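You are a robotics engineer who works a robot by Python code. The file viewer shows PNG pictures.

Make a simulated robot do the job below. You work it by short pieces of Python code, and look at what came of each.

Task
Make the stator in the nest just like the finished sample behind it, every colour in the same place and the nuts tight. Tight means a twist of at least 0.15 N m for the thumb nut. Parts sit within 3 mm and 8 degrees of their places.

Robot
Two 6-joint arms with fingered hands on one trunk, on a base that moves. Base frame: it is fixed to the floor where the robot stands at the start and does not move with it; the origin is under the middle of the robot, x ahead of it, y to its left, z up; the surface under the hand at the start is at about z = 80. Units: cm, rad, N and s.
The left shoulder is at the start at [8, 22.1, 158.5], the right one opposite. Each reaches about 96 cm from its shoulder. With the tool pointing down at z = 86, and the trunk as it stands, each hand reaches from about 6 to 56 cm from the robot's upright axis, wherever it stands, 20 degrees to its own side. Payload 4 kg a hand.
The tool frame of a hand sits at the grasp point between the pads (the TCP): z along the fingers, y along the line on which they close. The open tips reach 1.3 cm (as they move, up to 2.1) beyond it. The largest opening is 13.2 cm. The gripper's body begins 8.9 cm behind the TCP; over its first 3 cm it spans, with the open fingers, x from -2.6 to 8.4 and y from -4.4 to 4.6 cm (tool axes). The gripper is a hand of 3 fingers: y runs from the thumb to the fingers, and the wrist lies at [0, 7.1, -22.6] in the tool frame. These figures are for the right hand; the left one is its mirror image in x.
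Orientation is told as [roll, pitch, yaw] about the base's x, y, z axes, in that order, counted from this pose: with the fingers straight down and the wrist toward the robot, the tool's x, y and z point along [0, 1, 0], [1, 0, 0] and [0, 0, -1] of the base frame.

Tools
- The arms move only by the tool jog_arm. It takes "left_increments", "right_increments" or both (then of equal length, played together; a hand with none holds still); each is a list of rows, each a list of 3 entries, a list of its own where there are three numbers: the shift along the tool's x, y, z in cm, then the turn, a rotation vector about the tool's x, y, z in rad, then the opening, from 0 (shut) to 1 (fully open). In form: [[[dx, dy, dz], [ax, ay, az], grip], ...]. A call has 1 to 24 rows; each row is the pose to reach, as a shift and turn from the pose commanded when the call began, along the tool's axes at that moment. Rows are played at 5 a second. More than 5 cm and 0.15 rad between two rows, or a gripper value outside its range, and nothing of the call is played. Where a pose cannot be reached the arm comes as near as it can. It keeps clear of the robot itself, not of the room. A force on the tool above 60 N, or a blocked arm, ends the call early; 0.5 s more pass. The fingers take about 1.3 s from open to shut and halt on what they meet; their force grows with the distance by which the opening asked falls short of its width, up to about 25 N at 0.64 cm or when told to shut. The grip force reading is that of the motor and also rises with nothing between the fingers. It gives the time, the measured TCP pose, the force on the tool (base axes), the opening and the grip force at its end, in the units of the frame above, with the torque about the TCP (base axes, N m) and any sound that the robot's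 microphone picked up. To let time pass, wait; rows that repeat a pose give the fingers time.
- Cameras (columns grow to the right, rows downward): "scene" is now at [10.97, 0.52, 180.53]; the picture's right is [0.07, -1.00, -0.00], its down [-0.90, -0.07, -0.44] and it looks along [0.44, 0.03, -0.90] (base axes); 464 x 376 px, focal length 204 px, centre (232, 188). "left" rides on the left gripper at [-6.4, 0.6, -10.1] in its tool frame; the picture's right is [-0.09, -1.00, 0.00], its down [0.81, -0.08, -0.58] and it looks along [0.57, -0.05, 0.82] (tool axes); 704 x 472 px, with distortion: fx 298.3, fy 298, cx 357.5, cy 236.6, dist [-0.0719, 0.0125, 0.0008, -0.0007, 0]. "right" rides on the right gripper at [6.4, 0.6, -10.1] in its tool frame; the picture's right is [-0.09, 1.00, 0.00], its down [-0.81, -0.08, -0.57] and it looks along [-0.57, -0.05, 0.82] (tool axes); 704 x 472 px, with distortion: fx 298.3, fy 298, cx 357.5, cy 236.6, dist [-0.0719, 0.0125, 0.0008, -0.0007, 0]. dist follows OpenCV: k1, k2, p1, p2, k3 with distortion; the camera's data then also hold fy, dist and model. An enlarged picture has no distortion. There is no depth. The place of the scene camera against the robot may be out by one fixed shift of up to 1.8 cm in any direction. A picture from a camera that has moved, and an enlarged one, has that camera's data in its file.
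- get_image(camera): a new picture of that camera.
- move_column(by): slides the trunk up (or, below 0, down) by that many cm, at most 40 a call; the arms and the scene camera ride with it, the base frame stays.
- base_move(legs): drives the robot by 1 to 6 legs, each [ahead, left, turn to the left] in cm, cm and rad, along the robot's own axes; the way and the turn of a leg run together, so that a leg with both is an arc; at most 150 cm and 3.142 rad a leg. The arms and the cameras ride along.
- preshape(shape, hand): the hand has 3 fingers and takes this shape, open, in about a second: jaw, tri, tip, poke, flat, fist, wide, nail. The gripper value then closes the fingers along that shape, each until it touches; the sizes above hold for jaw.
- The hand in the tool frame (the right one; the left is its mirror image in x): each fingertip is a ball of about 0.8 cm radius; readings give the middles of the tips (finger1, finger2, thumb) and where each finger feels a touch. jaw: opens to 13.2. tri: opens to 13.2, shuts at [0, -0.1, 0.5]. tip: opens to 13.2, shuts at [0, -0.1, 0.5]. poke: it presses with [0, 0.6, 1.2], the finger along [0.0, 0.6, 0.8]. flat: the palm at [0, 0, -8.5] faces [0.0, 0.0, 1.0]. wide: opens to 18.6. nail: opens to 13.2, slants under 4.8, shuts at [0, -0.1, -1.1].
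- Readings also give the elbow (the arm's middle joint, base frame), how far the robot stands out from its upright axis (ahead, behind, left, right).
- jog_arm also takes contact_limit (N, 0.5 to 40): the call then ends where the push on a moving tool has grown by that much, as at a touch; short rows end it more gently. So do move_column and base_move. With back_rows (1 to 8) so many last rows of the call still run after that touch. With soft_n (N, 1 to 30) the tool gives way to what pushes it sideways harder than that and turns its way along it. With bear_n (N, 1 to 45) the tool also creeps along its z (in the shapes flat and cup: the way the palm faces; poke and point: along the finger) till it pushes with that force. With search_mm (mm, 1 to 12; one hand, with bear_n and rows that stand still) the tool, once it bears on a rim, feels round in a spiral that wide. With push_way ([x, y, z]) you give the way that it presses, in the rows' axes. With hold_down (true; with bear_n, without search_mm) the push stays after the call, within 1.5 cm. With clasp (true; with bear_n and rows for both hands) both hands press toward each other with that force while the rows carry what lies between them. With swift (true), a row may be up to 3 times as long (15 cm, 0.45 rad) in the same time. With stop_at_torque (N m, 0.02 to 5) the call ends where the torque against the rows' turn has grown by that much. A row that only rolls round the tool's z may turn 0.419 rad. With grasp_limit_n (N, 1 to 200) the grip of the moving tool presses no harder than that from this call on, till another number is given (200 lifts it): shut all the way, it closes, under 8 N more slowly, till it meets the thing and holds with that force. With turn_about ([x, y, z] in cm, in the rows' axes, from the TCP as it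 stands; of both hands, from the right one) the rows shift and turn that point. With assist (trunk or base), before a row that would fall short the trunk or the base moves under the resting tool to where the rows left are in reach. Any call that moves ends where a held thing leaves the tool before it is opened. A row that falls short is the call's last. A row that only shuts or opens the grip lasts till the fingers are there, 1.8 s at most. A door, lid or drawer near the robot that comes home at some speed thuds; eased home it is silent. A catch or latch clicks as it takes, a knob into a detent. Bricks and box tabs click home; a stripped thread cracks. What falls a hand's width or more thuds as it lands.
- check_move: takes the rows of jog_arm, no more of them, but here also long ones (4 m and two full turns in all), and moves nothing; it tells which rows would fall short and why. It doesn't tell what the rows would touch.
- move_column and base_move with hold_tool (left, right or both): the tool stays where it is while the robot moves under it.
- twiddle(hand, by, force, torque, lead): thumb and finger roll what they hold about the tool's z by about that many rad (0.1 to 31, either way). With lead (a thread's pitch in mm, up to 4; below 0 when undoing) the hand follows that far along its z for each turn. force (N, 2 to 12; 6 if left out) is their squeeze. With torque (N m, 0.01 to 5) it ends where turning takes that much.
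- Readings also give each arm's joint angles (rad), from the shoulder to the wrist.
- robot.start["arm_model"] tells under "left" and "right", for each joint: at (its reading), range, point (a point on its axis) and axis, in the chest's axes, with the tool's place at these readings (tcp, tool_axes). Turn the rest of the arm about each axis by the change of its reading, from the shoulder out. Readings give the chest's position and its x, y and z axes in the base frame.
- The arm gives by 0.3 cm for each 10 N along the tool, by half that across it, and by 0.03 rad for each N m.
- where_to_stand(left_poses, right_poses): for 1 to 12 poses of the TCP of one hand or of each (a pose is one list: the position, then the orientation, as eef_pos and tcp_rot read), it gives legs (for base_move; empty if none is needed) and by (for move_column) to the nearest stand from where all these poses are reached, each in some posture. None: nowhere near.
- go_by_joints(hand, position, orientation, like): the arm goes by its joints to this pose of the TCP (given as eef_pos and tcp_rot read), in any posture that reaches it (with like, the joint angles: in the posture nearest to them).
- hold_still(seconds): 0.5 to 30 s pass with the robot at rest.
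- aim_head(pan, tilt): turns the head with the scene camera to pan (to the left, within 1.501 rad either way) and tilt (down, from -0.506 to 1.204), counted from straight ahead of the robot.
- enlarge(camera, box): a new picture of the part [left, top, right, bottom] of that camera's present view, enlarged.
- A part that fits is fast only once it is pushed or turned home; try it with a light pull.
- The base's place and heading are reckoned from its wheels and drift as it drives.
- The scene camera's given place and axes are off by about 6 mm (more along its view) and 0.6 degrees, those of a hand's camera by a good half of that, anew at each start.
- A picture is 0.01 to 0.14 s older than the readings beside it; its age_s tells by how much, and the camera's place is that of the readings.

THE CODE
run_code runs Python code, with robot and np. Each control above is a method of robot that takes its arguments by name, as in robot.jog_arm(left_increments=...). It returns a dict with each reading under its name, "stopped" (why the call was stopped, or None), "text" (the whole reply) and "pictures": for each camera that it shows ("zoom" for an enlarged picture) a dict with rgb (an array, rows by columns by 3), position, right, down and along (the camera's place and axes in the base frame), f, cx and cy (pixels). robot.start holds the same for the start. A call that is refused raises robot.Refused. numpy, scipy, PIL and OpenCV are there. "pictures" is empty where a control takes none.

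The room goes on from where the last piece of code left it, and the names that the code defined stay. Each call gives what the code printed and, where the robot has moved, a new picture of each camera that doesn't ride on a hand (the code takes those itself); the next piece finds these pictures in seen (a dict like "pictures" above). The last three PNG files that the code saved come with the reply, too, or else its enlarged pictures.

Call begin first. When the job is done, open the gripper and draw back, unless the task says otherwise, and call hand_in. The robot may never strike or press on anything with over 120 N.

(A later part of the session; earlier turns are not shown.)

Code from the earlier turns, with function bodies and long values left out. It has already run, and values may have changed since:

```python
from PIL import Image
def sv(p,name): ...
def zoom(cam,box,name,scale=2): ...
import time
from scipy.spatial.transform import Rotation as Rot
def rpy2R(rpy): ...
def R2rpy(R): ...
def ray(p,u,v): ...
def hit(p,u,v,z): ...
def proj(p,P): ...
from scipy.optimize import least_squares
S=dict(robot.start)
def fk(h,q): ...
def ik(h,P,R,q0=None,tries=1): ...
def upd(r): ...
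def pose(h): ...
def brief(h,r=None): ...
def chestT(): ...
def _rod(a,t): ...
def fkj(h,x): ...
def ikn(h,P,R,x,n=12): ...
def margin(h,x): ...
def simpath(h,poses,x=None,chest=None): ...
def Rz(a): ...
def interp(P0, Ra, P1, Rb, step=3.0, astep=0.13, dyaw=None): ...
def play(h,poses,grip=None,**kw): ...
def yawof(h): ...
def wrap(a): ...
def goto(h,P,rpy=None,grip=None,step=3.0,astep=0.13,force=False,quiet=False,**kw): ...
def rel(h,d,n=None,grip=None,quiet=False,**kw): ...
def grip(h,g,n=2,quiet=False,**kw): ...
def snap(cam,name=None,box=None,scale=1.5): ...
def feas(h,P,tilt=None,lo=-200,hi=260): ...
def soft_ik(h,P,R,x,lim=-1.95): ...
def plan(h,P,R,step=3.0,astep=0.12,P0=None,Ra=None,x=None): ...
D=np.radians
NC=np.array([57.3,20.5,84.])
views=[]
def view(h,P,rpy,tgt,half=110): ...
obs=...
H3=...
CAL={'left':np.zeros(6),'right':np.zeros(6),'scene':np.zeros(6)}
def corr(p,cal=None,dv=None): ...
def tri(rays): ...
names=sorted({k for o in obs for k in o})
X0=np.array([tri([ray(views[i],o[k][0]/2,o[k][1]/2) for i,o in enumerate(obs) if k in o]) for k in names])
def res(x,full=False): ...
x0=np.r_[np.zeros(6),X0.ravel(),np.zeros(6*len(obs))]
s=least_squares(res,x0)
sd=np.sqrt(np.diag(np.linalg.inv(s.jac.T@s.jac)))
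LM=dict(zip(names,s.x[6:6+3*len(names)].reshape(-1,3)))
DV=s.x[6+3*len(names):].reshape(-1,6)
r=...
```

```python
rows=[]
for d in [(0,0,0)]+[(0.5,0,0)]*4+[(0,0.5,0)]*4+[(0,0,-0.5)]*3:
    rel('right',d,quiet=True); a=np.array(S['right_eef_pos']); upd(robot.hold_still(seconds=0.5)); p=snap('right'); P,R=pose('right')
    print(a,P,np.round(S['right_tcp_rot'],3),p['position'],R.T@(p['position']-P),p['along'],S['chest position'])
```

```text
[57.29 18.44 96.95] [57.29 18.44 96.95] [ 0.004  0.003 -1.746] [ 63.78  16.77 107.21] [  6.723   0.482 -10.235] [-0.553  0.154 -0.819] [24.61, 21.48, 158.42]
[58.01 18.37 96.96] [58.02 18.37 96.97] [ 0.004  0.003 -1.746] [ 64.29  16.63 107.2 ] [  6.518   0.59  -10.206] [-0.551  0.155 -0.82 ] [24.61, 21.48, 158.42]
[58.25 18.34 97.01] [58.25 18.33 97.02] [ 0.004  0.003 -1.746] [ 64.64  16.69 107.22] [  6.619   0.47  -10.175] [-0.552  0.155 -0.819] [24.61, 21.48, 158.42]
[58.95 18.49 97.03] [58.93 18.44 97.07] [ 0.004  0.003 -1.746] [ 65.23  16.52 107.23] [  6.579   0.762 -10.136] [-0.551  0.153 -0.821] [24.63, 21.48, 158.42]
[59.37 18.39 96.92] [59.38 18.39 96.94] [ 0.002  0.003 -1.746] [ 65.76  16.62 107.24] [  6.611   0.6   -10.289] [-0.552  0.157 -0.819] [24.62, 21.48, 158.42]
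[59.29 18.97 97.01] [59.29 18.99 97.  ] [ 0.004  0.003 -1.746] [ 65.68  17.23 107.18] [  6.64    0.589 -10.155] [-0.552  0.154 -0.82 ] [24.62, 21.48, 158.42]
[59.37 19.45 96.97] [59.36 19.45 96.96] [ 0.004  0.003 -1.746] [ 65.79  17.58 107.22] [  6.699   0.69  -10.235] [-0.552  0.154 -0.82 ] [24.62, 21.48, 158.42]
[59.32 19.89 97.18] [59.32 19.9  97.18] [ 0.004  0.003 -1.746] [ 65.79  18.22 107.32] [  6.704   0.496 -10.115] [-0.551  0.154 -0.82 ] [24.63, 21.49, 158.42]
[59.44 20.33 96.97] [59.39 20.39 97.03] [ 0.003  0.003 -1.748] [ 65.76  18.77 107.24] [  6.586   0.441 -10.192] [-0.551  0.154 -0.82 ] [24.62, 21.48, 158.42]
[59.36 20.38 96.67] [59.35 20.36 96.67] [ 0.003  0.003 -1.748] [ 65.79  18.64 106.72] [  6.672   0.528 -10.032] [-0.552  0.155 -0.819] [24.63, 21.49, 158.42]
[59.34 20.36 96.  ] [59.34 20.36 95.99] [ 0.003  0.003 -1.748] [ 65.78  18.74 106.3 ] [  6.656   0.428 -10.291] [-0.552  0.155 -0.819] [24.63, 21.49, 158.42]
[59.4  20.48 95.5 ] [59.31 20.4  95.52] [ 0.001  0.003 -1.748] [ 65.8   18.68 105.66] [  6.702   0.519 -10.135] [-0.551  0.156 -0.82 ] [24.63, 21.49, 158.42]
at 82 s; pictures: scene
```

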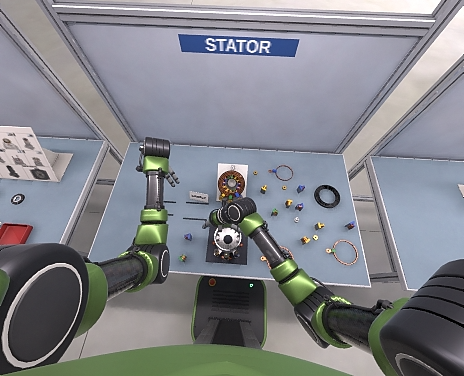

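```python
H4='''
from scipy.ndimage import map_coordinates, gaussian_filter
from PIL import ImageDraw
def circ(c,r,n=72,a0=0,a1=2*np.pi):
    a=np.linspace(a0,a1,n); return np.c_[c[0]+r*np.cos(a),c[1]+r*np.sin(a),np.full(n,c[2])]
def overlay(p,curves,name=None,scale=2,crop=None,pts=None):
    im=Image.fromarray(np.asarray(p['rgb']).astype(np.uint8)); im=im.resize((int(im.width*scale),int(im.height*scale)),Image.LANCZOS)
    d=ImageDraw.Draw(im); cols=['red','lime','cyan','magenta','orange','white']
    for i,c in enumerate(curves):
        col=cols[i%6]
        if isinstance(c,tuple): c,col=c
        uv=(proj(p,c)+OFF)*scale
        if len(uv)==1: u,v=uv[0]; d.line([u-5,v,u+5,v],fill=col); d.line([u,v-5,u,v+5],fill=col)
        else: d.line([tuple(x) for x in uv],fill=col,width=1)
    if crop: im=im.crop(crop)
    if name: im.save(name)
    return im
OFF=0.0
def tile(ims,name,cols=2):
    w=max(i.width for i in ims); h=max(i.height for i in ims); n=(len(ims)+cols-1)//cols
    T=Image.new('RGB',(w*cols,h*n))
    for k,i in enumerate(ims): T.paste(i,((k%cols)*w,(k//cols)*h))
    T.save(name)
'''
open('helpers.py','a').write(H4); exec(H4)
V=[corr(views[i],None,DV[i]) for i in range(6)]
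def fitcirc(pts,x0):
    def f(x):
        r=[]
        for i,L in pts.items():
            for u,v in L:
                P=hit(V[i],u/2,v/2,x[2]); r.append(np.hypot(*(P[:2]-x[:2]))-x[3])
        return r
    s=least_squares(f,x0); return s.x,np.std(s.fun)
print('rim outer',fitcirc({0:[(297,370),(610,33),(954,390),(645,733)],1:[(273,450),(590,154),(901,480),(600,796)],2:[(370,365),(705,6),(1033,370),(700,722)],4:[(495,530),(780,258),(1049,520),(760,804)],5:[(488,430),(805,117),(1080,420),(780,734)]},[57.2,18.4,86,5.8]))
print('rim inner',fitcirc({0:[(325,375),(615,75),(925,390),(640,709)],1:[(304,455),(590,196),(869,480),(600,774)],2:[(402,365),(705,50),(1003,370),(700,696)],4:[(525,530),(775,292),(1022,520),(760,783)],5:[(513,430),(800,157),(1053,420),(780,713)]},[57.2,18.4,86,5.3]))
print('hole',fitcirc({0:[(543,386),(637,282),(736,386),(642,491)],1:[(514,458),(607,362),(700,458),(609,557)],2:[(605,372),(702,265),(800,372),(702,478)],4:[(678,500),(762,417),(843,500),(758,586)],5:[(681,418),(771,324),(857,418),(766,513)]},[57.2,18.4,81,2]))
print('postG',fitcirc({0:[(1080,164),(1142,228),(1075,319),(1010,255)],2:[(1095,538),(1152,585),(1090,649),(1030,600)],3:[(1010,216),(1055,262),(1005,315),(957,268)],5:[(808,815),(895,815),(852,856),(850,777)]},[49.4,19.9,88,1.2]))
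print('postY',fitcirc({1:[(901,245),(968,171),(1037,245),(968,328)],0:[(1055,463),(1115,520),(1057,584),(994,525)],4:[(364,658),(463,660),(413,708),(415,610)],5:[(621,808),(709,808),(665,851),(665,767)]},[51.5,24,88,1.2]))
print('sock o',fitcirc({0:[(253,606),(338,606),(296,567),(298,648)],2:[(232,255),(333,268),(275,205),(290,322)],4:[(1020,303),(1114,296),(1073,248),(1060,351)]},[65,17,86.5,.7]))
print('sock i',fitcirc({0:[(272,606),(321,606),(296,584),(297,630)],2:[(253,260),(311,266),(280,231),(285,297)],4:[(1041,302),(1094,298),(1070,272),(1064,329)]},[65,17,86.5,.4]))
def trip(d): return tri([ray(V[i],u/2,v/2) for i,(u,v) in d.items()])
C0=np.array([57.23,18.44,0])
for n,d in {'rib top outer':{0:(344,329),2:(443,231),4:(999,441),5:(938,205)},'rib top inner':{0:(417,357),2:(513,280),4:(940,473),5:(895,280)},'rib bot inner':{0:(461,322),2:(545,257),4:(907,424),5:(865,259)}}.items():
    P=trip(d); print(n,P,np.hypot(*(P-C0)[:2]),np.degrees(np.arctan2((P-C0)[1],(P-C0)[0])))
```

```text
rim outer (array([57.426, 18.414, 86.678,  6.163]), np.float64(0.02149611334835661))
rim inner (array([57.433, 18.389, 86.597,  5.61 ]), np.float64(0.03363527586509617))
hole (array([57.421, 18.394, 81.438,  2.251]), np.float64(0.019589478043015127))
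postG (array([49.356, 19.962, 87.657,  1.135]), np.float64(0.06132431794458916))
postY (array([51.513, 24.077, 87.686,  1.155]), np.float64(0.059316518294487426))
sock o (array([65.055, 16.969, 86.618,  0.887]), np.float64(0.01473454769426097))
sock i (array([65.062, 16.959, 86.585,  0.504]), np.float64(0.013187463721140748))
rib top outer [61.542 14.862 85.818] 5.60338121369091 -39.68649104448229
rib top inner [60.524 15.704 85.578] 4.281828363423364 -39.71057457347756
rib bot inner [60.544 15.684 80.924] 4.309947648274179 -39.74238444446202
at 82 s; pictures: none, as the robot has not moved
```

```python
NCX=np.array([57.43,18.40,0]); NA=D(-10.72)
def pol(r,a,z): return np.array([NCX[0]+r*np.cos(NA+a),NCX[1]+r*np.sin(NA+a),z])
def nestcurves(rin=4.3,zt=84.9,zt2=85.3):
    cs=[(circ(NCX+[0,0,86.65],5.6),'red'),(circ(NCX+[0,0,86.65],6.15),'red'),(circ(NCX+[0,0,81.42],2.25),'red'),(circ(NCX+[0,0,81.42],5.6),'cyan')]
    for k in range(12):
        a=D(15+30*k); cs.append((np.array([pol(rin,a,81.42),pol(rin,a,zt),pol(5.6,a,zt2)]),'lime'))
    return cs
overlay(V[2],nestcurves(),'z1.png',3,(500,0,1700,1150)); overlay(V[4],nestcurves(),'z2.png',3,(650,300,1750,1300))
```

```text
at 82 s; pictures: z1.png, z2.png
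```

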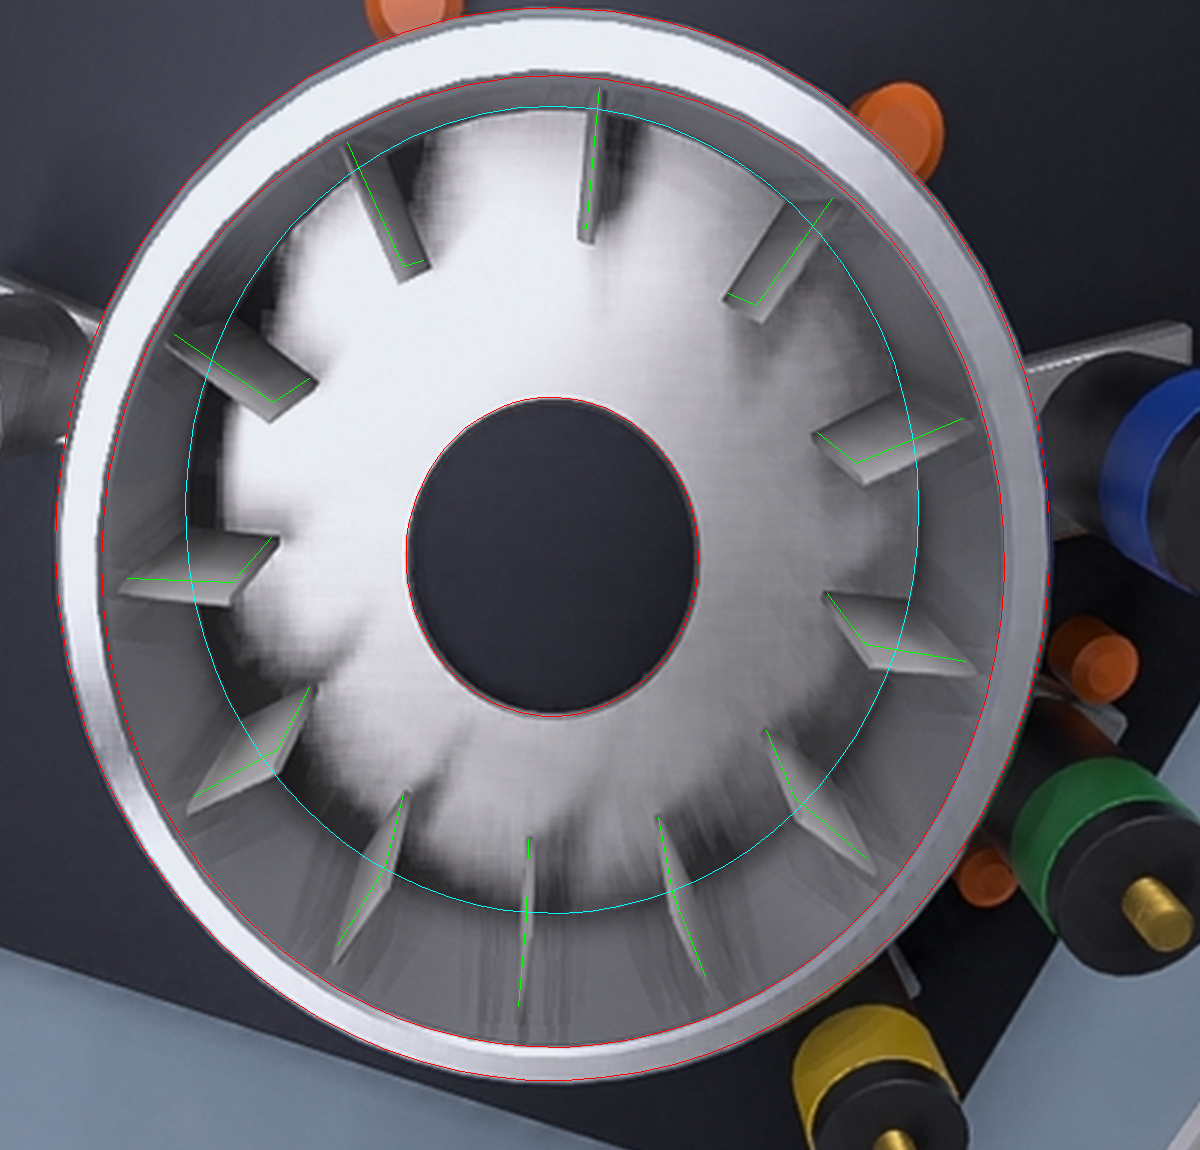

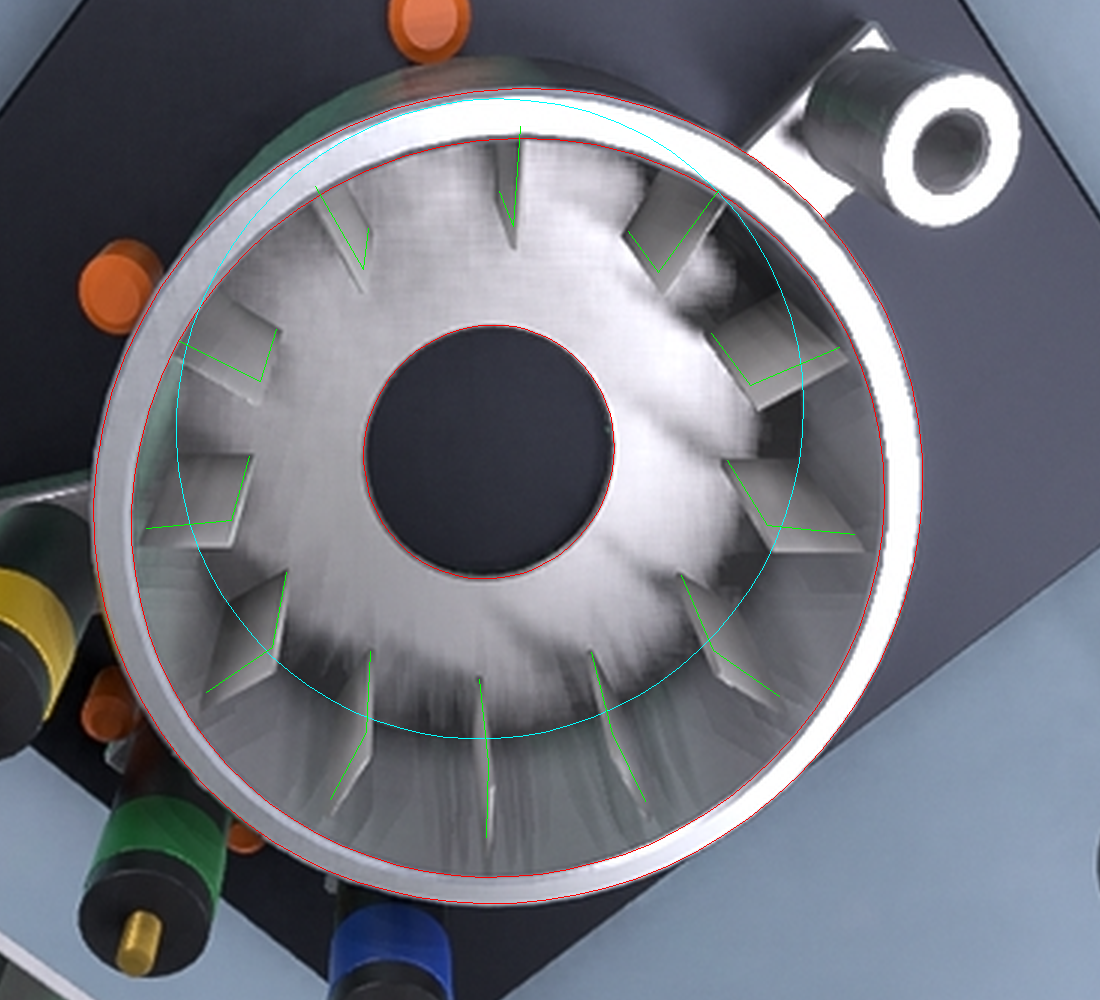

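```python
T=np.array([61.4,0.8,83])
tv=[]
for yaw in (-110,-20,100,190):
    tv.append(view('right',(T[0],T[1],90.5),(0,0,D(yaw)),T,60))
tile([Image.fromarray(z['rgb']) for z in tv],'z1.png')
```

```text
r t=84 pos [61.46  0.68 90.63] rpy [-0.001 -0.002 -1.916] F [-0.2 -0.4  0.5] M [-0.02  0.01  0.01] w 13.20 gf 0.1 q [-0.06 -0.16  0.    1.62  0.7  -1.35  1.66]
Traceback (most recent call last):
  File "code21", line 4, in <module>
    tv.append(view('right',(T[0],T[1],90.5),(0,0,D(yaw)),T,60))
              ~~~~^^^^^^^^^^^^^^^^^^^^^^^^^^^^^^^^^^^^^^^^^^^^
  File "code14", line 37, in view
    goto(h,P,rpy)
    ~~~~^^^^^^^^^
RuntimeError: path not feasible, margin -0.08 q [-0.19  0.08  1.35  0.26 -2.09  0.4 ]
at 85 s; pictures: scene, 130_zoom.png
```

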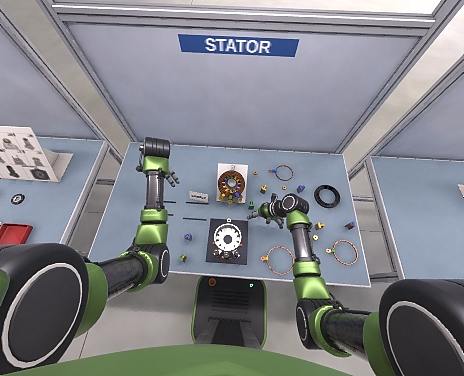

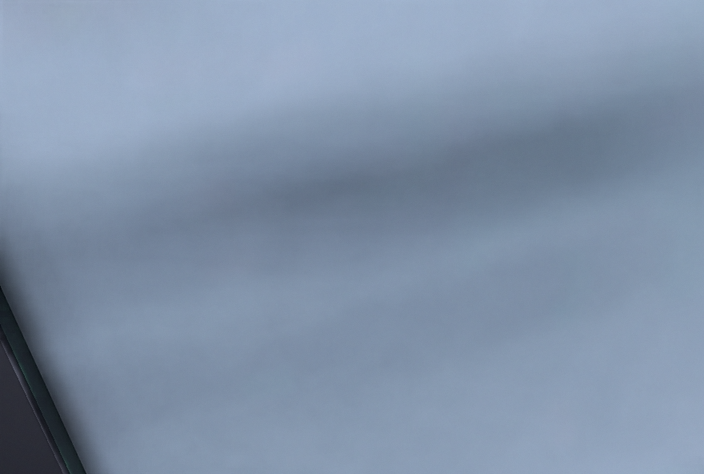

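```python
p=snap('right','r.png'); 
psc=snap('scene','z1.png',[170,150,380,290],2.5)
print(hit(psc,320/2.5,565/2.5,86.6), proj(p,T))
```

```text
[56.167 19.349 86.6  ] [[357.854 162.252]]
at 85 s; pictures: r.png, z1.png
```

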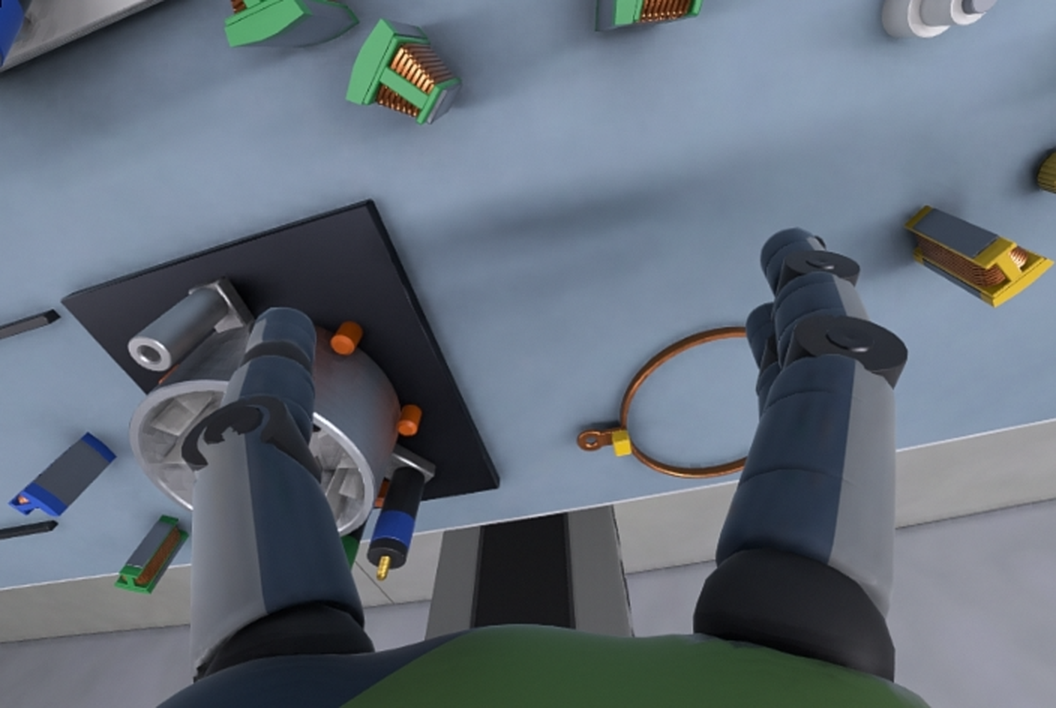

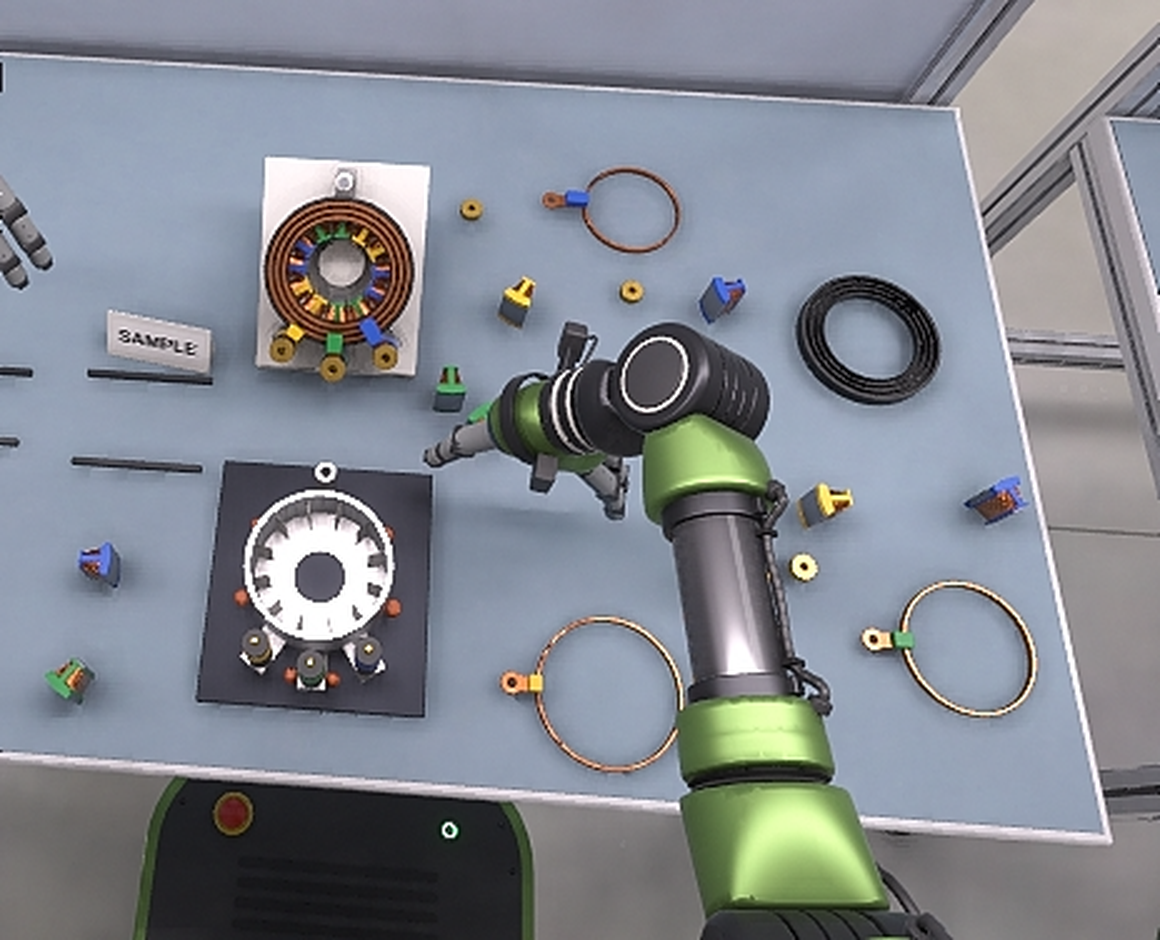

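```python
goto('right',(57.4,18.4,98),(0,0,D(-100)))
psc=snap('scene','z1.png',[225,150,375,275],2.5)
psn=snap('scene','z2.png',[235,175,310,240],2)
```

```text
r t=87 pos [57.43 18.5  97.87] rpy [ 0.005  0.002 -1.752] F [ 0.1  0.  -0.8] M [-0.02 -0.02  0.  ] w 13.20 gf 0.0 q [-0.64 -0.2   0.    1.87  0.58 -1.26  2.13]
at 87 s; pictures: scene, z1.png, z2.png
```

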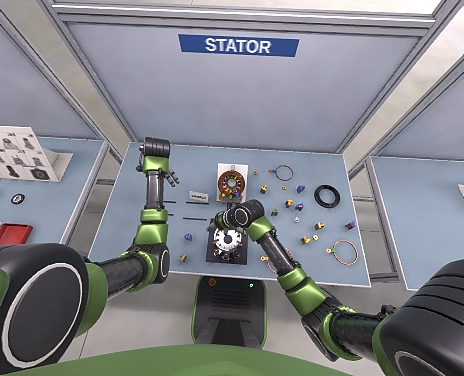

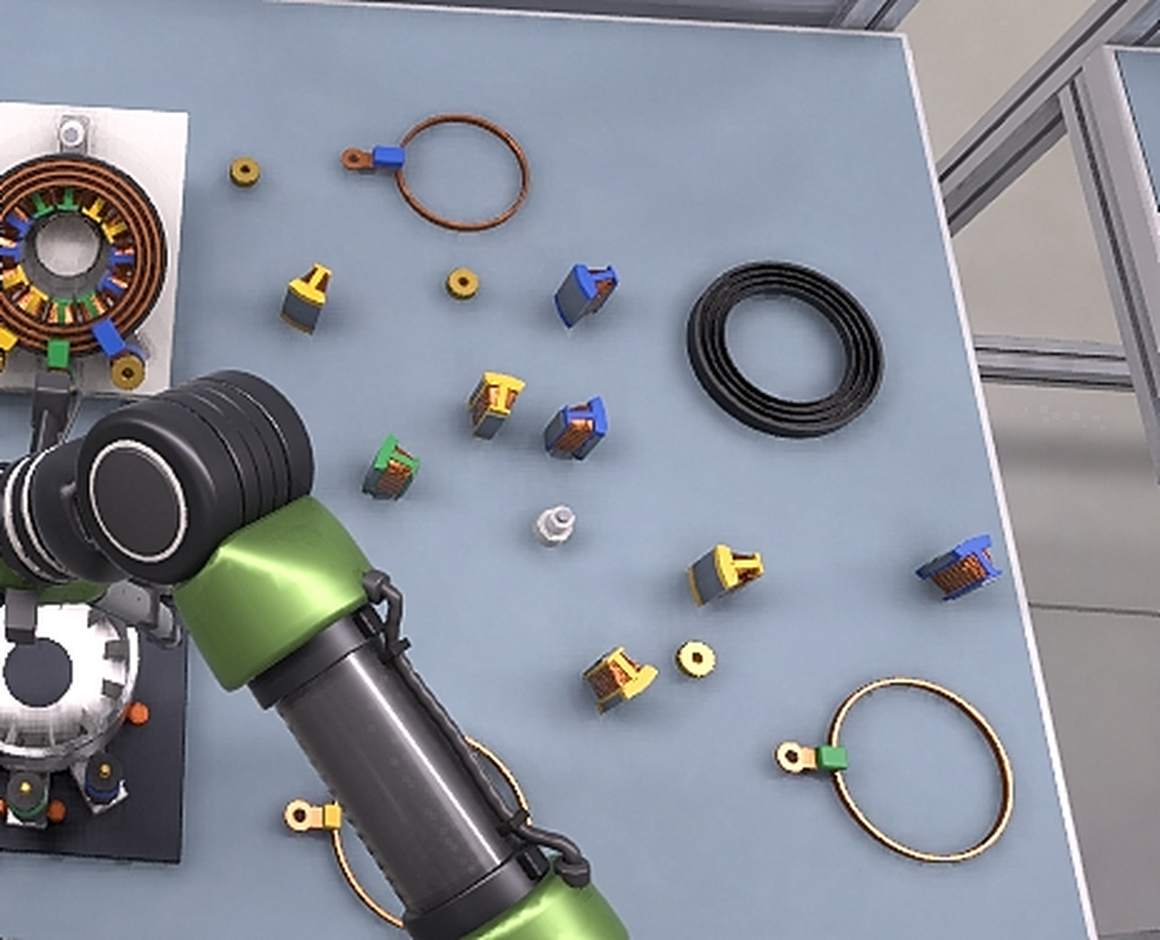

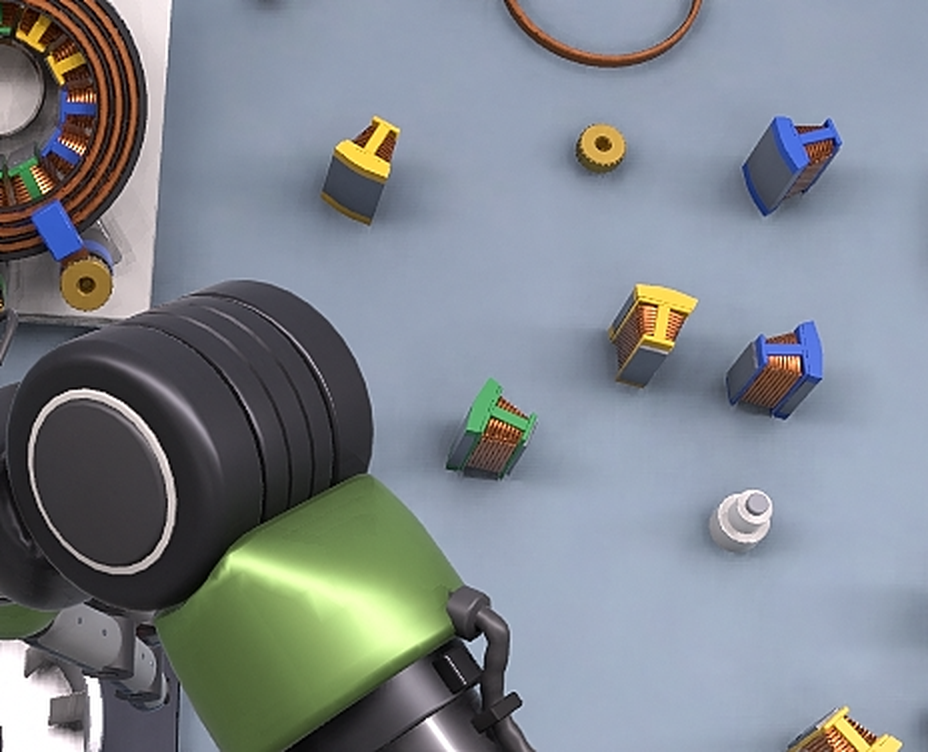

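```python
SO=np.array([1.26,-0.95,0])
it={'y1':(310,285,85),'y2':(502,388,85),'y3':(738,566,85),'y4':(632,672,85),'g3':(398,456,85),'b2':(594,278,85),'b3':(587,415,85),'b4':(978,556,85),'n1':(245,169,81),'n2':(462,281,81),'n3':(697,658,81),'plug':(563,513,84),'rb':(463,170,80.5),'rg':(921,768,80.5),'car':(787,342,81.5)}
POS={k:hit(psc,u/2.5,v/2.5,z)+SO for k,(u,v,z) in it.items()}
POS['g2']=hit(corr(p),400/1.5,70/1.5,85); POS['g4']=hit(corr(p),265/1.5,10/1.5,85)
for k in POS: print(k,POS[k])
T=POS['y4'].copy(); T[2]=83
goto('right',(T[0],T[1],96),(0,0,D(-110)))
tv=[]
for yaw,z in ((-125,91),(-60,91),(100,91),(160,91)):
    try: tv.append(view('right',(T[0],T[1],z),(0,0,D(yaw)),T,55))
    except RuntimeError as e: print(e)
tile([Image.fromarray(z['rgb']) for z in tv],'z1.png')
```

```text
y1 [81.017 -3.104 85.   ]
y2 [ 71.898 -14.456  85.   ]
y3 [ 58.164 -26.399  85.   ]
y4 [ 52.449 -17.833  85.   ]
g3 [67.986 -6.497 85.   ]
b2 [ 79.217 -22.807  85.   ]
b3 [ 69.33  -19.604  85.   ]
b4 [ 56.984 -41.807  85.   ]
n1 [93.037 -1.013 81.   ]
n2 [ 81.915 -15.015  81.   ]
n3 [ 53.51  -23.796  81.   ]
plug [ 63.182 -16.626  84.   ]
rb [ 91.293 -17.42   80.5  ]
rg [ 45.238 -35.941  80.5  ]
car [ 74.259 -36.517  81.5  ]
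g2 [69.021  1.795 85.   ]
g4 [72.254  4.574 85.   ]
r t=90 pos [ 52.53 -17.76  96.11] rpy [ 0.     0.005 -1.916] F [-0.2 -0.9  0. ] M [ 0.01  0.01 -0.01] w 13.20 gf 0.0 q [ 0.61 -0.17  0.    1.79  0.66 -1.9   1.24]
r t=91 pos [ 52.46 -18.02  90.96] rpy [ 0.    -0.004 -2.183] F [-0.1  0.   0.3] M [-0.03 -0.01  0.01] w 13.20 gf 0.1 q [ 0.63 -0.2   0.    1.67  0.68 -1.62  1.34]
path not feasible, margin -0.11 q [ 0.48 -0.04  1.5   0.28 -2.11  0.44]
r t=99 pos [ 52.39 -17.83  90.94] rpy [0.001 0.003 1.743] F [ 0.1 -0.2  0.6] M [ 0.01  0.02 -0.01] w 13.20 gf 0.0 q [ 0.18 -0.33  0.    1.77 -0.66 -1.13 -1.92]
r t=109 pos [ 52.42 -17.66  91.14] rpy [ 0.    -0.006  2.797] F [-0.3  1.   1.2] M [-0.04  0.   -0.02] w 13.20 gf 0.0 q [ 0.46 -0.39  0.    1.82  0.28 -0.78  2.7 ]
at 109 s; pictures: scene, z1.png
```

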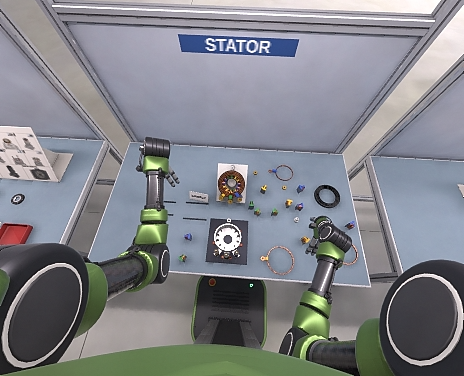

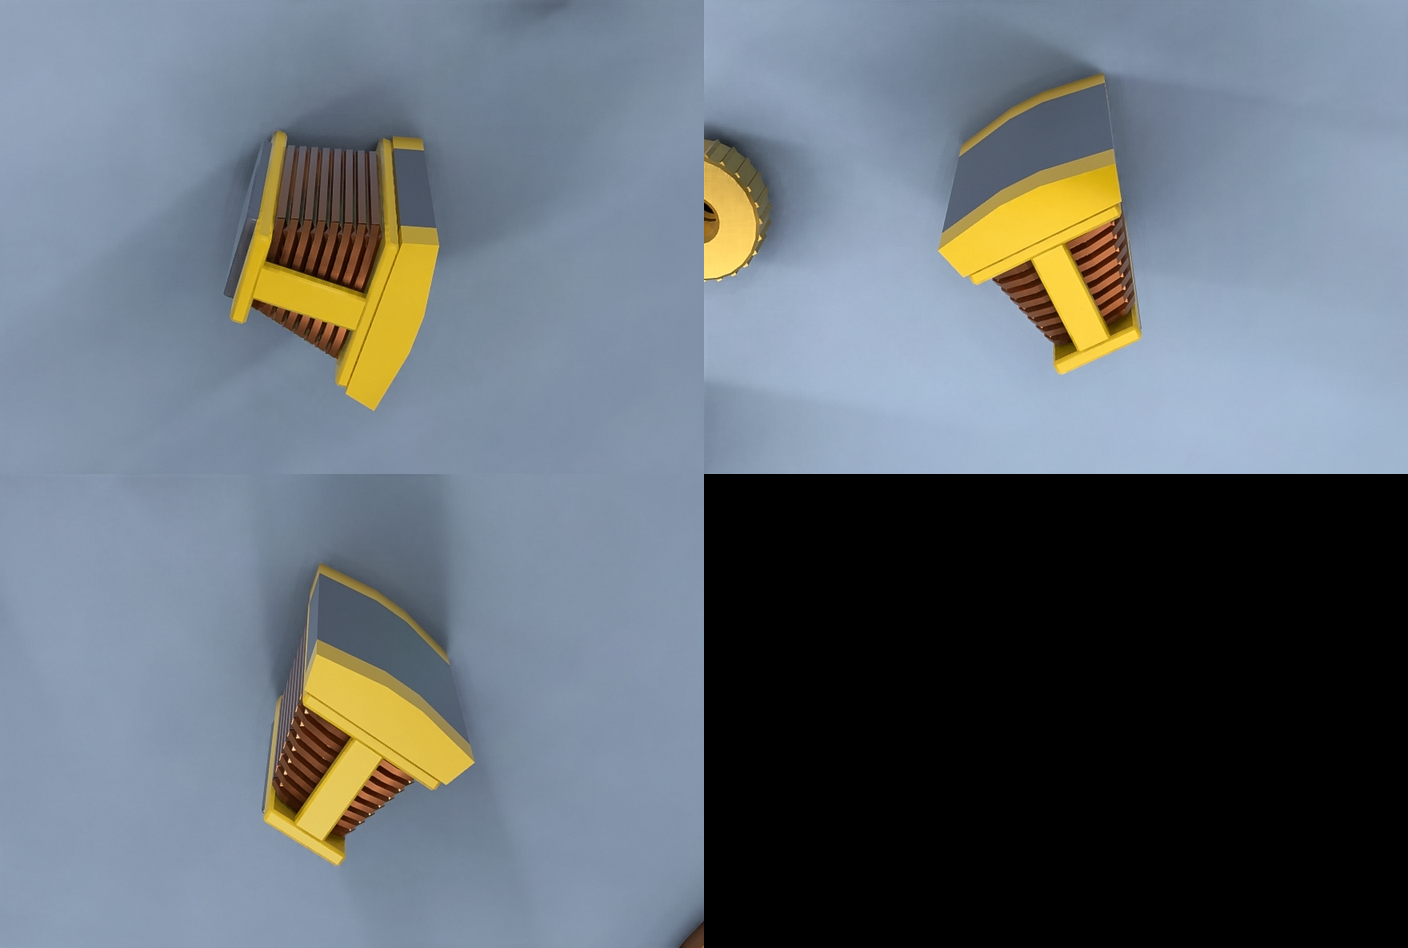

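```python
TV=[corr(z) for z in tv]
def tt(d):
    rs=[ray(TV[i],*uv) for i,uv in d.items()]; P=tri(rs)
    return P,max(np.linalg.norm(np.cross(P-o,dd)) for o,dd in rs)
pts={'A':{0:(439,246),1:(235,248),2:(316,180)},'B':{0:(374,410),1:(412,164),2:(474,289)},'A1':{0:(401,242),1:(263,277),2:(305,216)},'B1':{0:(346,393),1:(416,202),2:(446,309)},
'a':{0:(259,235),1:(356,374),2:(264,346)},'b':{0:(231,319),1:(437,337),2:(338,391)},'Abot':{0:(421,137),2:(321,91)},'f1':{0:(428,305),1:(290,202),2:(375,205)},'f2':{0:(411,348),1:(335,181),2:(417,233)}}
Q={k:tt(d) for k,d in pts.items()}
mid=(Q['A'][0]+Q['B'][0])/2; ev=Q['B'][0]-Q['A'][0]; ev[2]=0; ev/=np.linalg.norm(ev); eu=np.array([ev[1],-ev[0],0])
for k,(P,e) in Q.items(): print(k,P,round(e,3),'uv',round((P-mid)@eu,2),round((P-mid)@ev,2))
for nm,i,uv,z in [('tip',0,(249,218),84.5),('tip',0,(224,295),84.5),('tip',0,(249,218),84.7),('tip',0,(224,295),84.7),('tip',2,(263,335),84.6)]:
    P=hit(TV[i],*uv,z); print(nm,z,round((P-mid)@eu,2),round((P-mid)@ev,2))
print(mid,np.degrees(np.arctan2(eu[1],eu[0])))
```

```text
A [ 52.035 -19.279  85.179] 0.058 uv 0.0 -1.32
B [ 50.698 -17.002  85.221] 0.038 uv -0.0 1.32
A1 [ 52.404 -18.899  85.15 ] 0.042 uv 0.51 -1.18
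B1 [ 51.177 -16.889  85.233] 0.033 uv 0.47 1.18
a [ 53.741 -17.492  85.205] 0.05 uv 2.38 -0.64
b [ 53.091 -16.377  85.176] 0.046 uv 2.38 0.65
Abot [ 52.067 -19.298  80.098] 0.008 uv 0.02 -1.35
f1 [ 51.428 -18.587  85.015] 0.104 uv -0.17 -0.42
f2 [ 51.077 -18.     85.051] 0.087 uv -0.18 0.27
tip 84.5 2.51 -0.58
tip 84.5 2.53 0.63
tip 84.7 2.52 -0.65
tip 84.7 2.54 0.55
tip 84.6 2.51 -0.67
[ 51.367 -18.141  85.2  ] 30.414185351930495
at 109 s; pictures: none, as the robot has not moved
```

```python
H5='''
TD=dict(H=5.1,wo=1.32,uo=-0.16,uy=0.49,wy=1.19,uf=0.69,wf=1.1,ui=2.19,ue=2.38,wi=0.65,wb=0.25,cap=0.55,ut=2.53,wt=0.62,ct=0.55)
def tooth_parts(d=None):
    d=d or TD; H=d['H']
    yoke=[(0,-d['wo']),(d['uy'],-d['wy']),(d['uy'],d['wy']),(0,d['wo']),(d['uo'],0.44),(d['uo'],-0.44)]
    box=lambda u0,u1,w0,w1=None:[(u0,-w0),(u1,-(w1 or w0)),(u1,(w1 or w0)),(u0,w0)]
    return [(yoke,0,d['cap'],1),(yoke,d['cap'],H-d['cap'],2),(yoke,H-d['cap'],H,1),
      (box(d['uy'],d['uf'],d['wf']),0,H,1),(box(d['ui'],d['ue'],d['wi']),0,H,1),(box(d['uf'],d['ui'],d['wb']),H-0.2,H,1),
      (box(d['ue'],d['ut'],d['wt']),d['ct'],H-d['ct'],2),(box(d['uf'],d['ui'],1.05,0.62),0.1,H-0.2,3)]
def cast(parts,o,Dr):
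    tb=np.full(len(Dr),np.inf); lb=np.zeros(len(Dr),int)
    for poly,z0,z1,lab in parts:
        pl=np.array(poly,float); e=np.roll(pl,-1,0)-pl; N=np.c_[e[:,1],-e[:,0],np.zeros(len(pl))]; b=(N[:,:2]*pl).sum(1)
        N=np.vstack([N,[0,0,1],[0,0,-1]]); b=np.r_[b,z1,-z0]
        den=Dr@N.T; num=b-N@o; t=num/np.where(np.abs(den)<1e-12,1e-12,den)
        tin=np.where(den<0,t,-np.inf).max(1); tout=np.where(den>=0,t,np.inf).min(1)
        ok=(tin<tout)&(tin>0)&(tin<tb); tb[ok]=tin[ok]; lb[ok]=lab
    return tb,lb
def edges(parts,ns=7):
    P=[];T=[]; f=(np.arange(ns)+1)/(ns+1)
    for poly,z0,z1,lab in parts:
        if lab==3: continue
        pl=np.array(poly,float)
        for a,b in zip(pl,np.roll(pl,-1,0)):
            for A,B in ((np.r_[a,z0],np.r_[b,z0]),(np.r_[a,z1],np.r_[b,z1]),(np.r_[a,z0],np.r_[a,z1])):
                P+=list(A+(B-A)*f[:,None]); T+=[(B-A)]*ns
    return np.array(P),np.array(T)
def rays(p,uv):
    d=np.outer((uv[:,0]-p['cx'])/p['f'],p['right'])+np.outer((uv[:,1]-p['cy'])/p['f'],p['down'])+p['along']
    return d/np.linalg.norm(d,axis=1)[:,None]
def colorness(rgb,col):
    im=gaussian_filter(np.asarray(rgb,float),(0.7,0.7,0)); R,Gc,B=im[...,0],im[...,1],im[...,2]; s=im.sum(2)+30
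    if col=='y': c=(np.minimum(R,Gc*1.15)-B)/s; return np.clip((c+0.02)/0.26,0,1)
    if col=='g': c=(Gc-np.maximum(R,B))/s; return np.clip((c+0.01)/0.13,0,1)
    if col=='b': c=(B-np.maximum(R,Gc))/s; return np.clip((c-0.07)/0.11,0,1)
def edge_obs(p,cm,t,R,parts,w,occ=None):
    P,T=edges(parts); Pw=P@R.T+t; L=np.linalg.norm(T,axis=1); uv=proj(p,Pw); tv=proj(p,Pw+(T/L[:,None])@R.T*0.01)-uv
    tn=np.linalg.norm(tv,axis=1)+1e-9; n=np.c_[-tv[:,1],tv[:,0]]/tn[:,None]
    o=R.T@(p['position']-t); dist=np.linalg.norm(P-o,axis=1)
    t0,_=cast(parts,o,(P-o)/dist[:,None]); vis=t0>dist-0.02
    _,l1=cast(parts,o,rays(p,uv+1.5*n)@R); _,l2=cast(parts,o,rays(p,uv-1.5*n)@R)
    ok=vis&((l1==1)!=(l2==1))&(l1!=3)&(l2!=3)&(tn*L*100>5)
    h,wd=cm.shape; ok&=(uv[:,0]>w)&(uv[:,0]<wd-w)&(uv[:,1]>w)&(uv[:,1]<h-w)
    if occ is not None: ok&=~occ(Pw,p['position'])
    n=np.where((l1==1)[:,None],-n,n); idx=np.where(ok)[0]; uv=uv[idx]; n=n[idx]
    s=np.arange(-w-2,w+2.01,0.5); sm=uv[:,None,:]+s[None,:,None]*n[:,None,:]
    v=map_coordinates(cm,[sm[...,1]-0.5,sm[...,0]-0.5],order=1,mode='nearest')
    g=v[:,:-8]-v[:,8:]; ss=s[4:-4]; sc=g*(1-0.35*np.abs(ss)/w); k=sc.argmax(1); gm=g[np.arange(len(k)),k]
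    wgt=np.clip(g-0.6*gm[:,None],0,None)*(np.abs(ss[None]-ss[k][:,None])<3); off=(wgt*ss).sum(1)/(wgt.sum(1)+1e-9)
    good=gm>0.3
    return idx[good],(uv+off[:,None]*n)[good],n[good],np.sqrt(np.clip(tn*L*100/7,1,12)[idx][good]/6),len(idx)
def tooth_init(p,col,xy,z0=80.1,rng=1.5):
    cm=colorness(p['rgb'],col); H=TD['H']
    ins=np.array([(u,v) for u in (0.1,0.3,0.55) for v in np.linspace(-1,1,7)]+[(u,0) for u in np.linspace(0.8,2.2,10)]+[(2.28,v) for v in np.linspace(-.5,.5,7)])
    out=np.array([(u,s*v) for s in (1,-1) for u,v in ((1.0,.6),(1.3,.55),(1.6,.5),(1.85,.45),(1.0,.85),(1.3,1.2),(2.0,1.0),(2.3,1.0),(0.3,1.7))]+[(2.75,0),(2.75,.4),(2.75,-.4),(-.6,0),(-.5,.8),(-.5,-.8)])
    g=np.arange(-rng,rng+.01,0.1); XY=np.array([(a,b) for a in g for b in g])+xy[:2]; best=(-9,)
    A=np.vstack([ins,out])-[1.1,0]; W=np.r_[np.ones(len(ins))/len(ins),-np.ones(len(out))/len(out)]
    for th in np.radians(np.arange(0,360,6)):
        q=(A@Rz(th)[:2,:2].T)[None]+XY[:,None]; uv=proj(p,np.c_[q.reshape(-1,2),np.full(q.shape[0]*q.shape[1],z0+H)])
        sc=map_coordinates(cm,[uv[:,1],uv[:,0]],order=0,mode='constant').reshape(len(XY),-1)@W; k=sc.argmax()
        if sc[k]>best[0]: best=(sc[k],XY[k],th)
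    sc,c,th=best; return np.r_[c,z0]-Rz(th)@[1.1,0,0],Rz(th),sc
def tooth_fit(ps,col,t,R,sig=(1,1,0.002,0.001,0.001,1),ws=(14,9,6,4,4),occ=None):
    cms=[colorness(p['rgb'],col) for p in ps]; parts=tooth_parts(); P,_=edges(parts); x=np.zeros(6); c=np.array([1.1,0,4.0]); sig=np.array(sig,float)
    def po(x): R2=Rot.from_rotvec(x[3:]).as_matrix()@R; return t+x[:3]+R@c-R2@c,R2
    for w in ws:
        ob=[edge_obs(p,cm,*po(x),parts,w,occ) for p,cm in zip(ps,cms)]
        def f(x,raw=False):
            t2,R2=po(x); r=np.concatenate([((proj(p,P[o[0]]@R2.T+t2)-o[1])*o[2]).sum(1)*(1 if raw else o[3]) for p,o in zip(ps,ob)])
            if raw: return r
            fs=max(1.0,w/4); return np.r_[np.sign(r)*fs*np.sqrt(np.log1p((r/fs)**2))*0.5,x/sig]
        x=least_squares(f,x).x
    r=f(x,True); return (*po(x),dict(n=len(r),of=sum(o[4] for o in ob),med=round(float(np.median(np.abs(r))),2),inl=int((np.abs(r)<2).sum())))
def tooth_curves(t,R,col='red'):
    cs=[]; pr=tooth_parts()
    for i,zs in ((0,(1,)),(2,(1,2)),(4,(1,2)),(5,(2,)),(3,(2,))):
        for k in zs:
            pl=np.array(pr[i][0]+pr[i][0][:1]); cs.append((np.c_[pl,np.full(len(pl),pr[i][k])]@R.T+t,col))
    for u,v in ((0,TD['wo']),(0,-TD['wo']),(TD['ue'],TD['wi']),(TD['ue'],-TD['wi'])): cs.append((np.array([[u,v,0],[u,v,TD['H']]])@R.T+t,col))
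    return cs
def ang(R): return np.degrees(np.arctan2(R[1,0],R[0,0]))
'''
open('helpers.py','a').write(H5); exec(H5)
t0=time.time(); fits=[]
for p in TV:
    t,R,sc=tooth_init(p,'y',POS['y4']); t2,R2,inf=tooth_fit([p],'y',t,R); print(t,ang(R),sc,t2,ang(R2),inf); fits.append((t2,R2))
print(time.time()-t0)
tile([overlay(p,tooth_curves(*f),None,2,(350,100,1050,900)) for p,f in zip(TV,fits)],'z1.png',3)
```

```text
[ 51.296 -18.083  80.1  ] 29.999999999999996 0.7732900997806117 [ 51.358 -18.175  80.1  ] 31.275041279151736 {'n': 143, 'of': 145, 'med': 1.47, 'inl': 94}
[ 51.459 -18.379  80.1  ] 36.0 0.8185002792507509 [ 51.346 -18.124  80.099] 30.39048743123921 {'n': 221, 'of': 221, 'med': 0.82, 'inl': 209}
[ 51.296 -18.083  80.1  ] 29.999999999999996 0.8238238448026695 [ 51.395 -18.175  80.099] 30.259043120037628 {'n': 212, 'of': 214, 'med': 0.66, 'inl': 186}
1.157961368560791
at 109 s; pictures: none, as the robot has not moved
```

```python
keys=['H','wo','uo','uy','wy','uf','wf','ui','ue','wi','wb','cap','ut','wt','ct']
def refine_dims(VS,cols,fits,it=4):
    fits=list(fits); d0=np.array([TD[k] for k in keys])
    for _ in range(it):
        ob=[edge_obs(p,colorness(p['rgb'],c),*f,tooth_parts(),5) for p,c,f in zip(VS,cols,fits)]
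        def f(x):
            P,_=edges(tooth_parts(dict(zip(keys,x[:15])))); r=[]
            for i,(p,o) in enumerate(zip(VS,ob)):
                y=x[15+4*i:19+4*i]; r.append(((proj(p,P[o[0]]@(Rz(y[3])@fits[i][1]).T+fits[i][0]+y[:3])-o[1])*o[2]).sum(1)*o[3])
                r.append([(fits[i][0][2]+y[2]-80.1)/0.02])
            r=np.concatenate(r); return np.r_[np.sign(r)*np.sqrt(np.log1p(r**2)),(x[:15]-d0)/0.03]
        x=least_squares(f,np.r_[[TD[k] for k in keys],np.zeros(4*len(VS))]).x
        TD.update(zip(keys,map(float,x[:15]))); fits=[(fits[i][0]+x[15+4*i:18+4*i],Rz(x[18+4*i])@fits[i][1]) for i in range(len(VS))]
    return fits
fits=refine_dims(TV,'yyy',fits); print({k:round(v,3) for k,v in TD.items()}); print([(t,ang(R)) for t,R in fits])
for p,f in zip(TV,fits): print(tooth_fit([p],'y',*f)[2], tooth_fit([p],'y',*f,sig=(1,1,1,1,1,1))[0])
tile([overlay(p,tooth_curves(*f),None,1.5,(280,80,760,680)) for p,f in zip(TV,fits)],'z1.png',3)
```

```text
{'H': 5.139, 'wo': 1.329, 'uo': -0.174, 'uy': 0.461, 'wy': 1.21, 'uf': 0.713, 'wf': 1.119, 'ui': 2.19, 'ue': 2.402, 'wi': 0.651, 'wb': 0.25, 'cap': 0.646, 'ut': 2.511, 'wt': 0.598, 'ct': 0.56}
[(array([ 51.359, -18.158,  80.108]), np.float64(30.512379999637048)), (array([ 51.378, -18.125,  80.016]), np.float64(30.651449946798078)), (array([ 51.399, -18.164,  80.102]), np.float64(30.347352222616756))]
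{'n': 138, 'of': 141, 'med': 0.46, 'inl': 135} [ 51.345 -18.181  80.174]
{'n': 209, 'of': 210, 'med': 0.33, 'inl': 209} [ 51.384 -18.135  80.007]
{'n': 212, 'of': 222, 'med': 0.35, 'inl': 211} [ 51.403 -18.166  80.072]
at 109 s; pictures: z1.png
```

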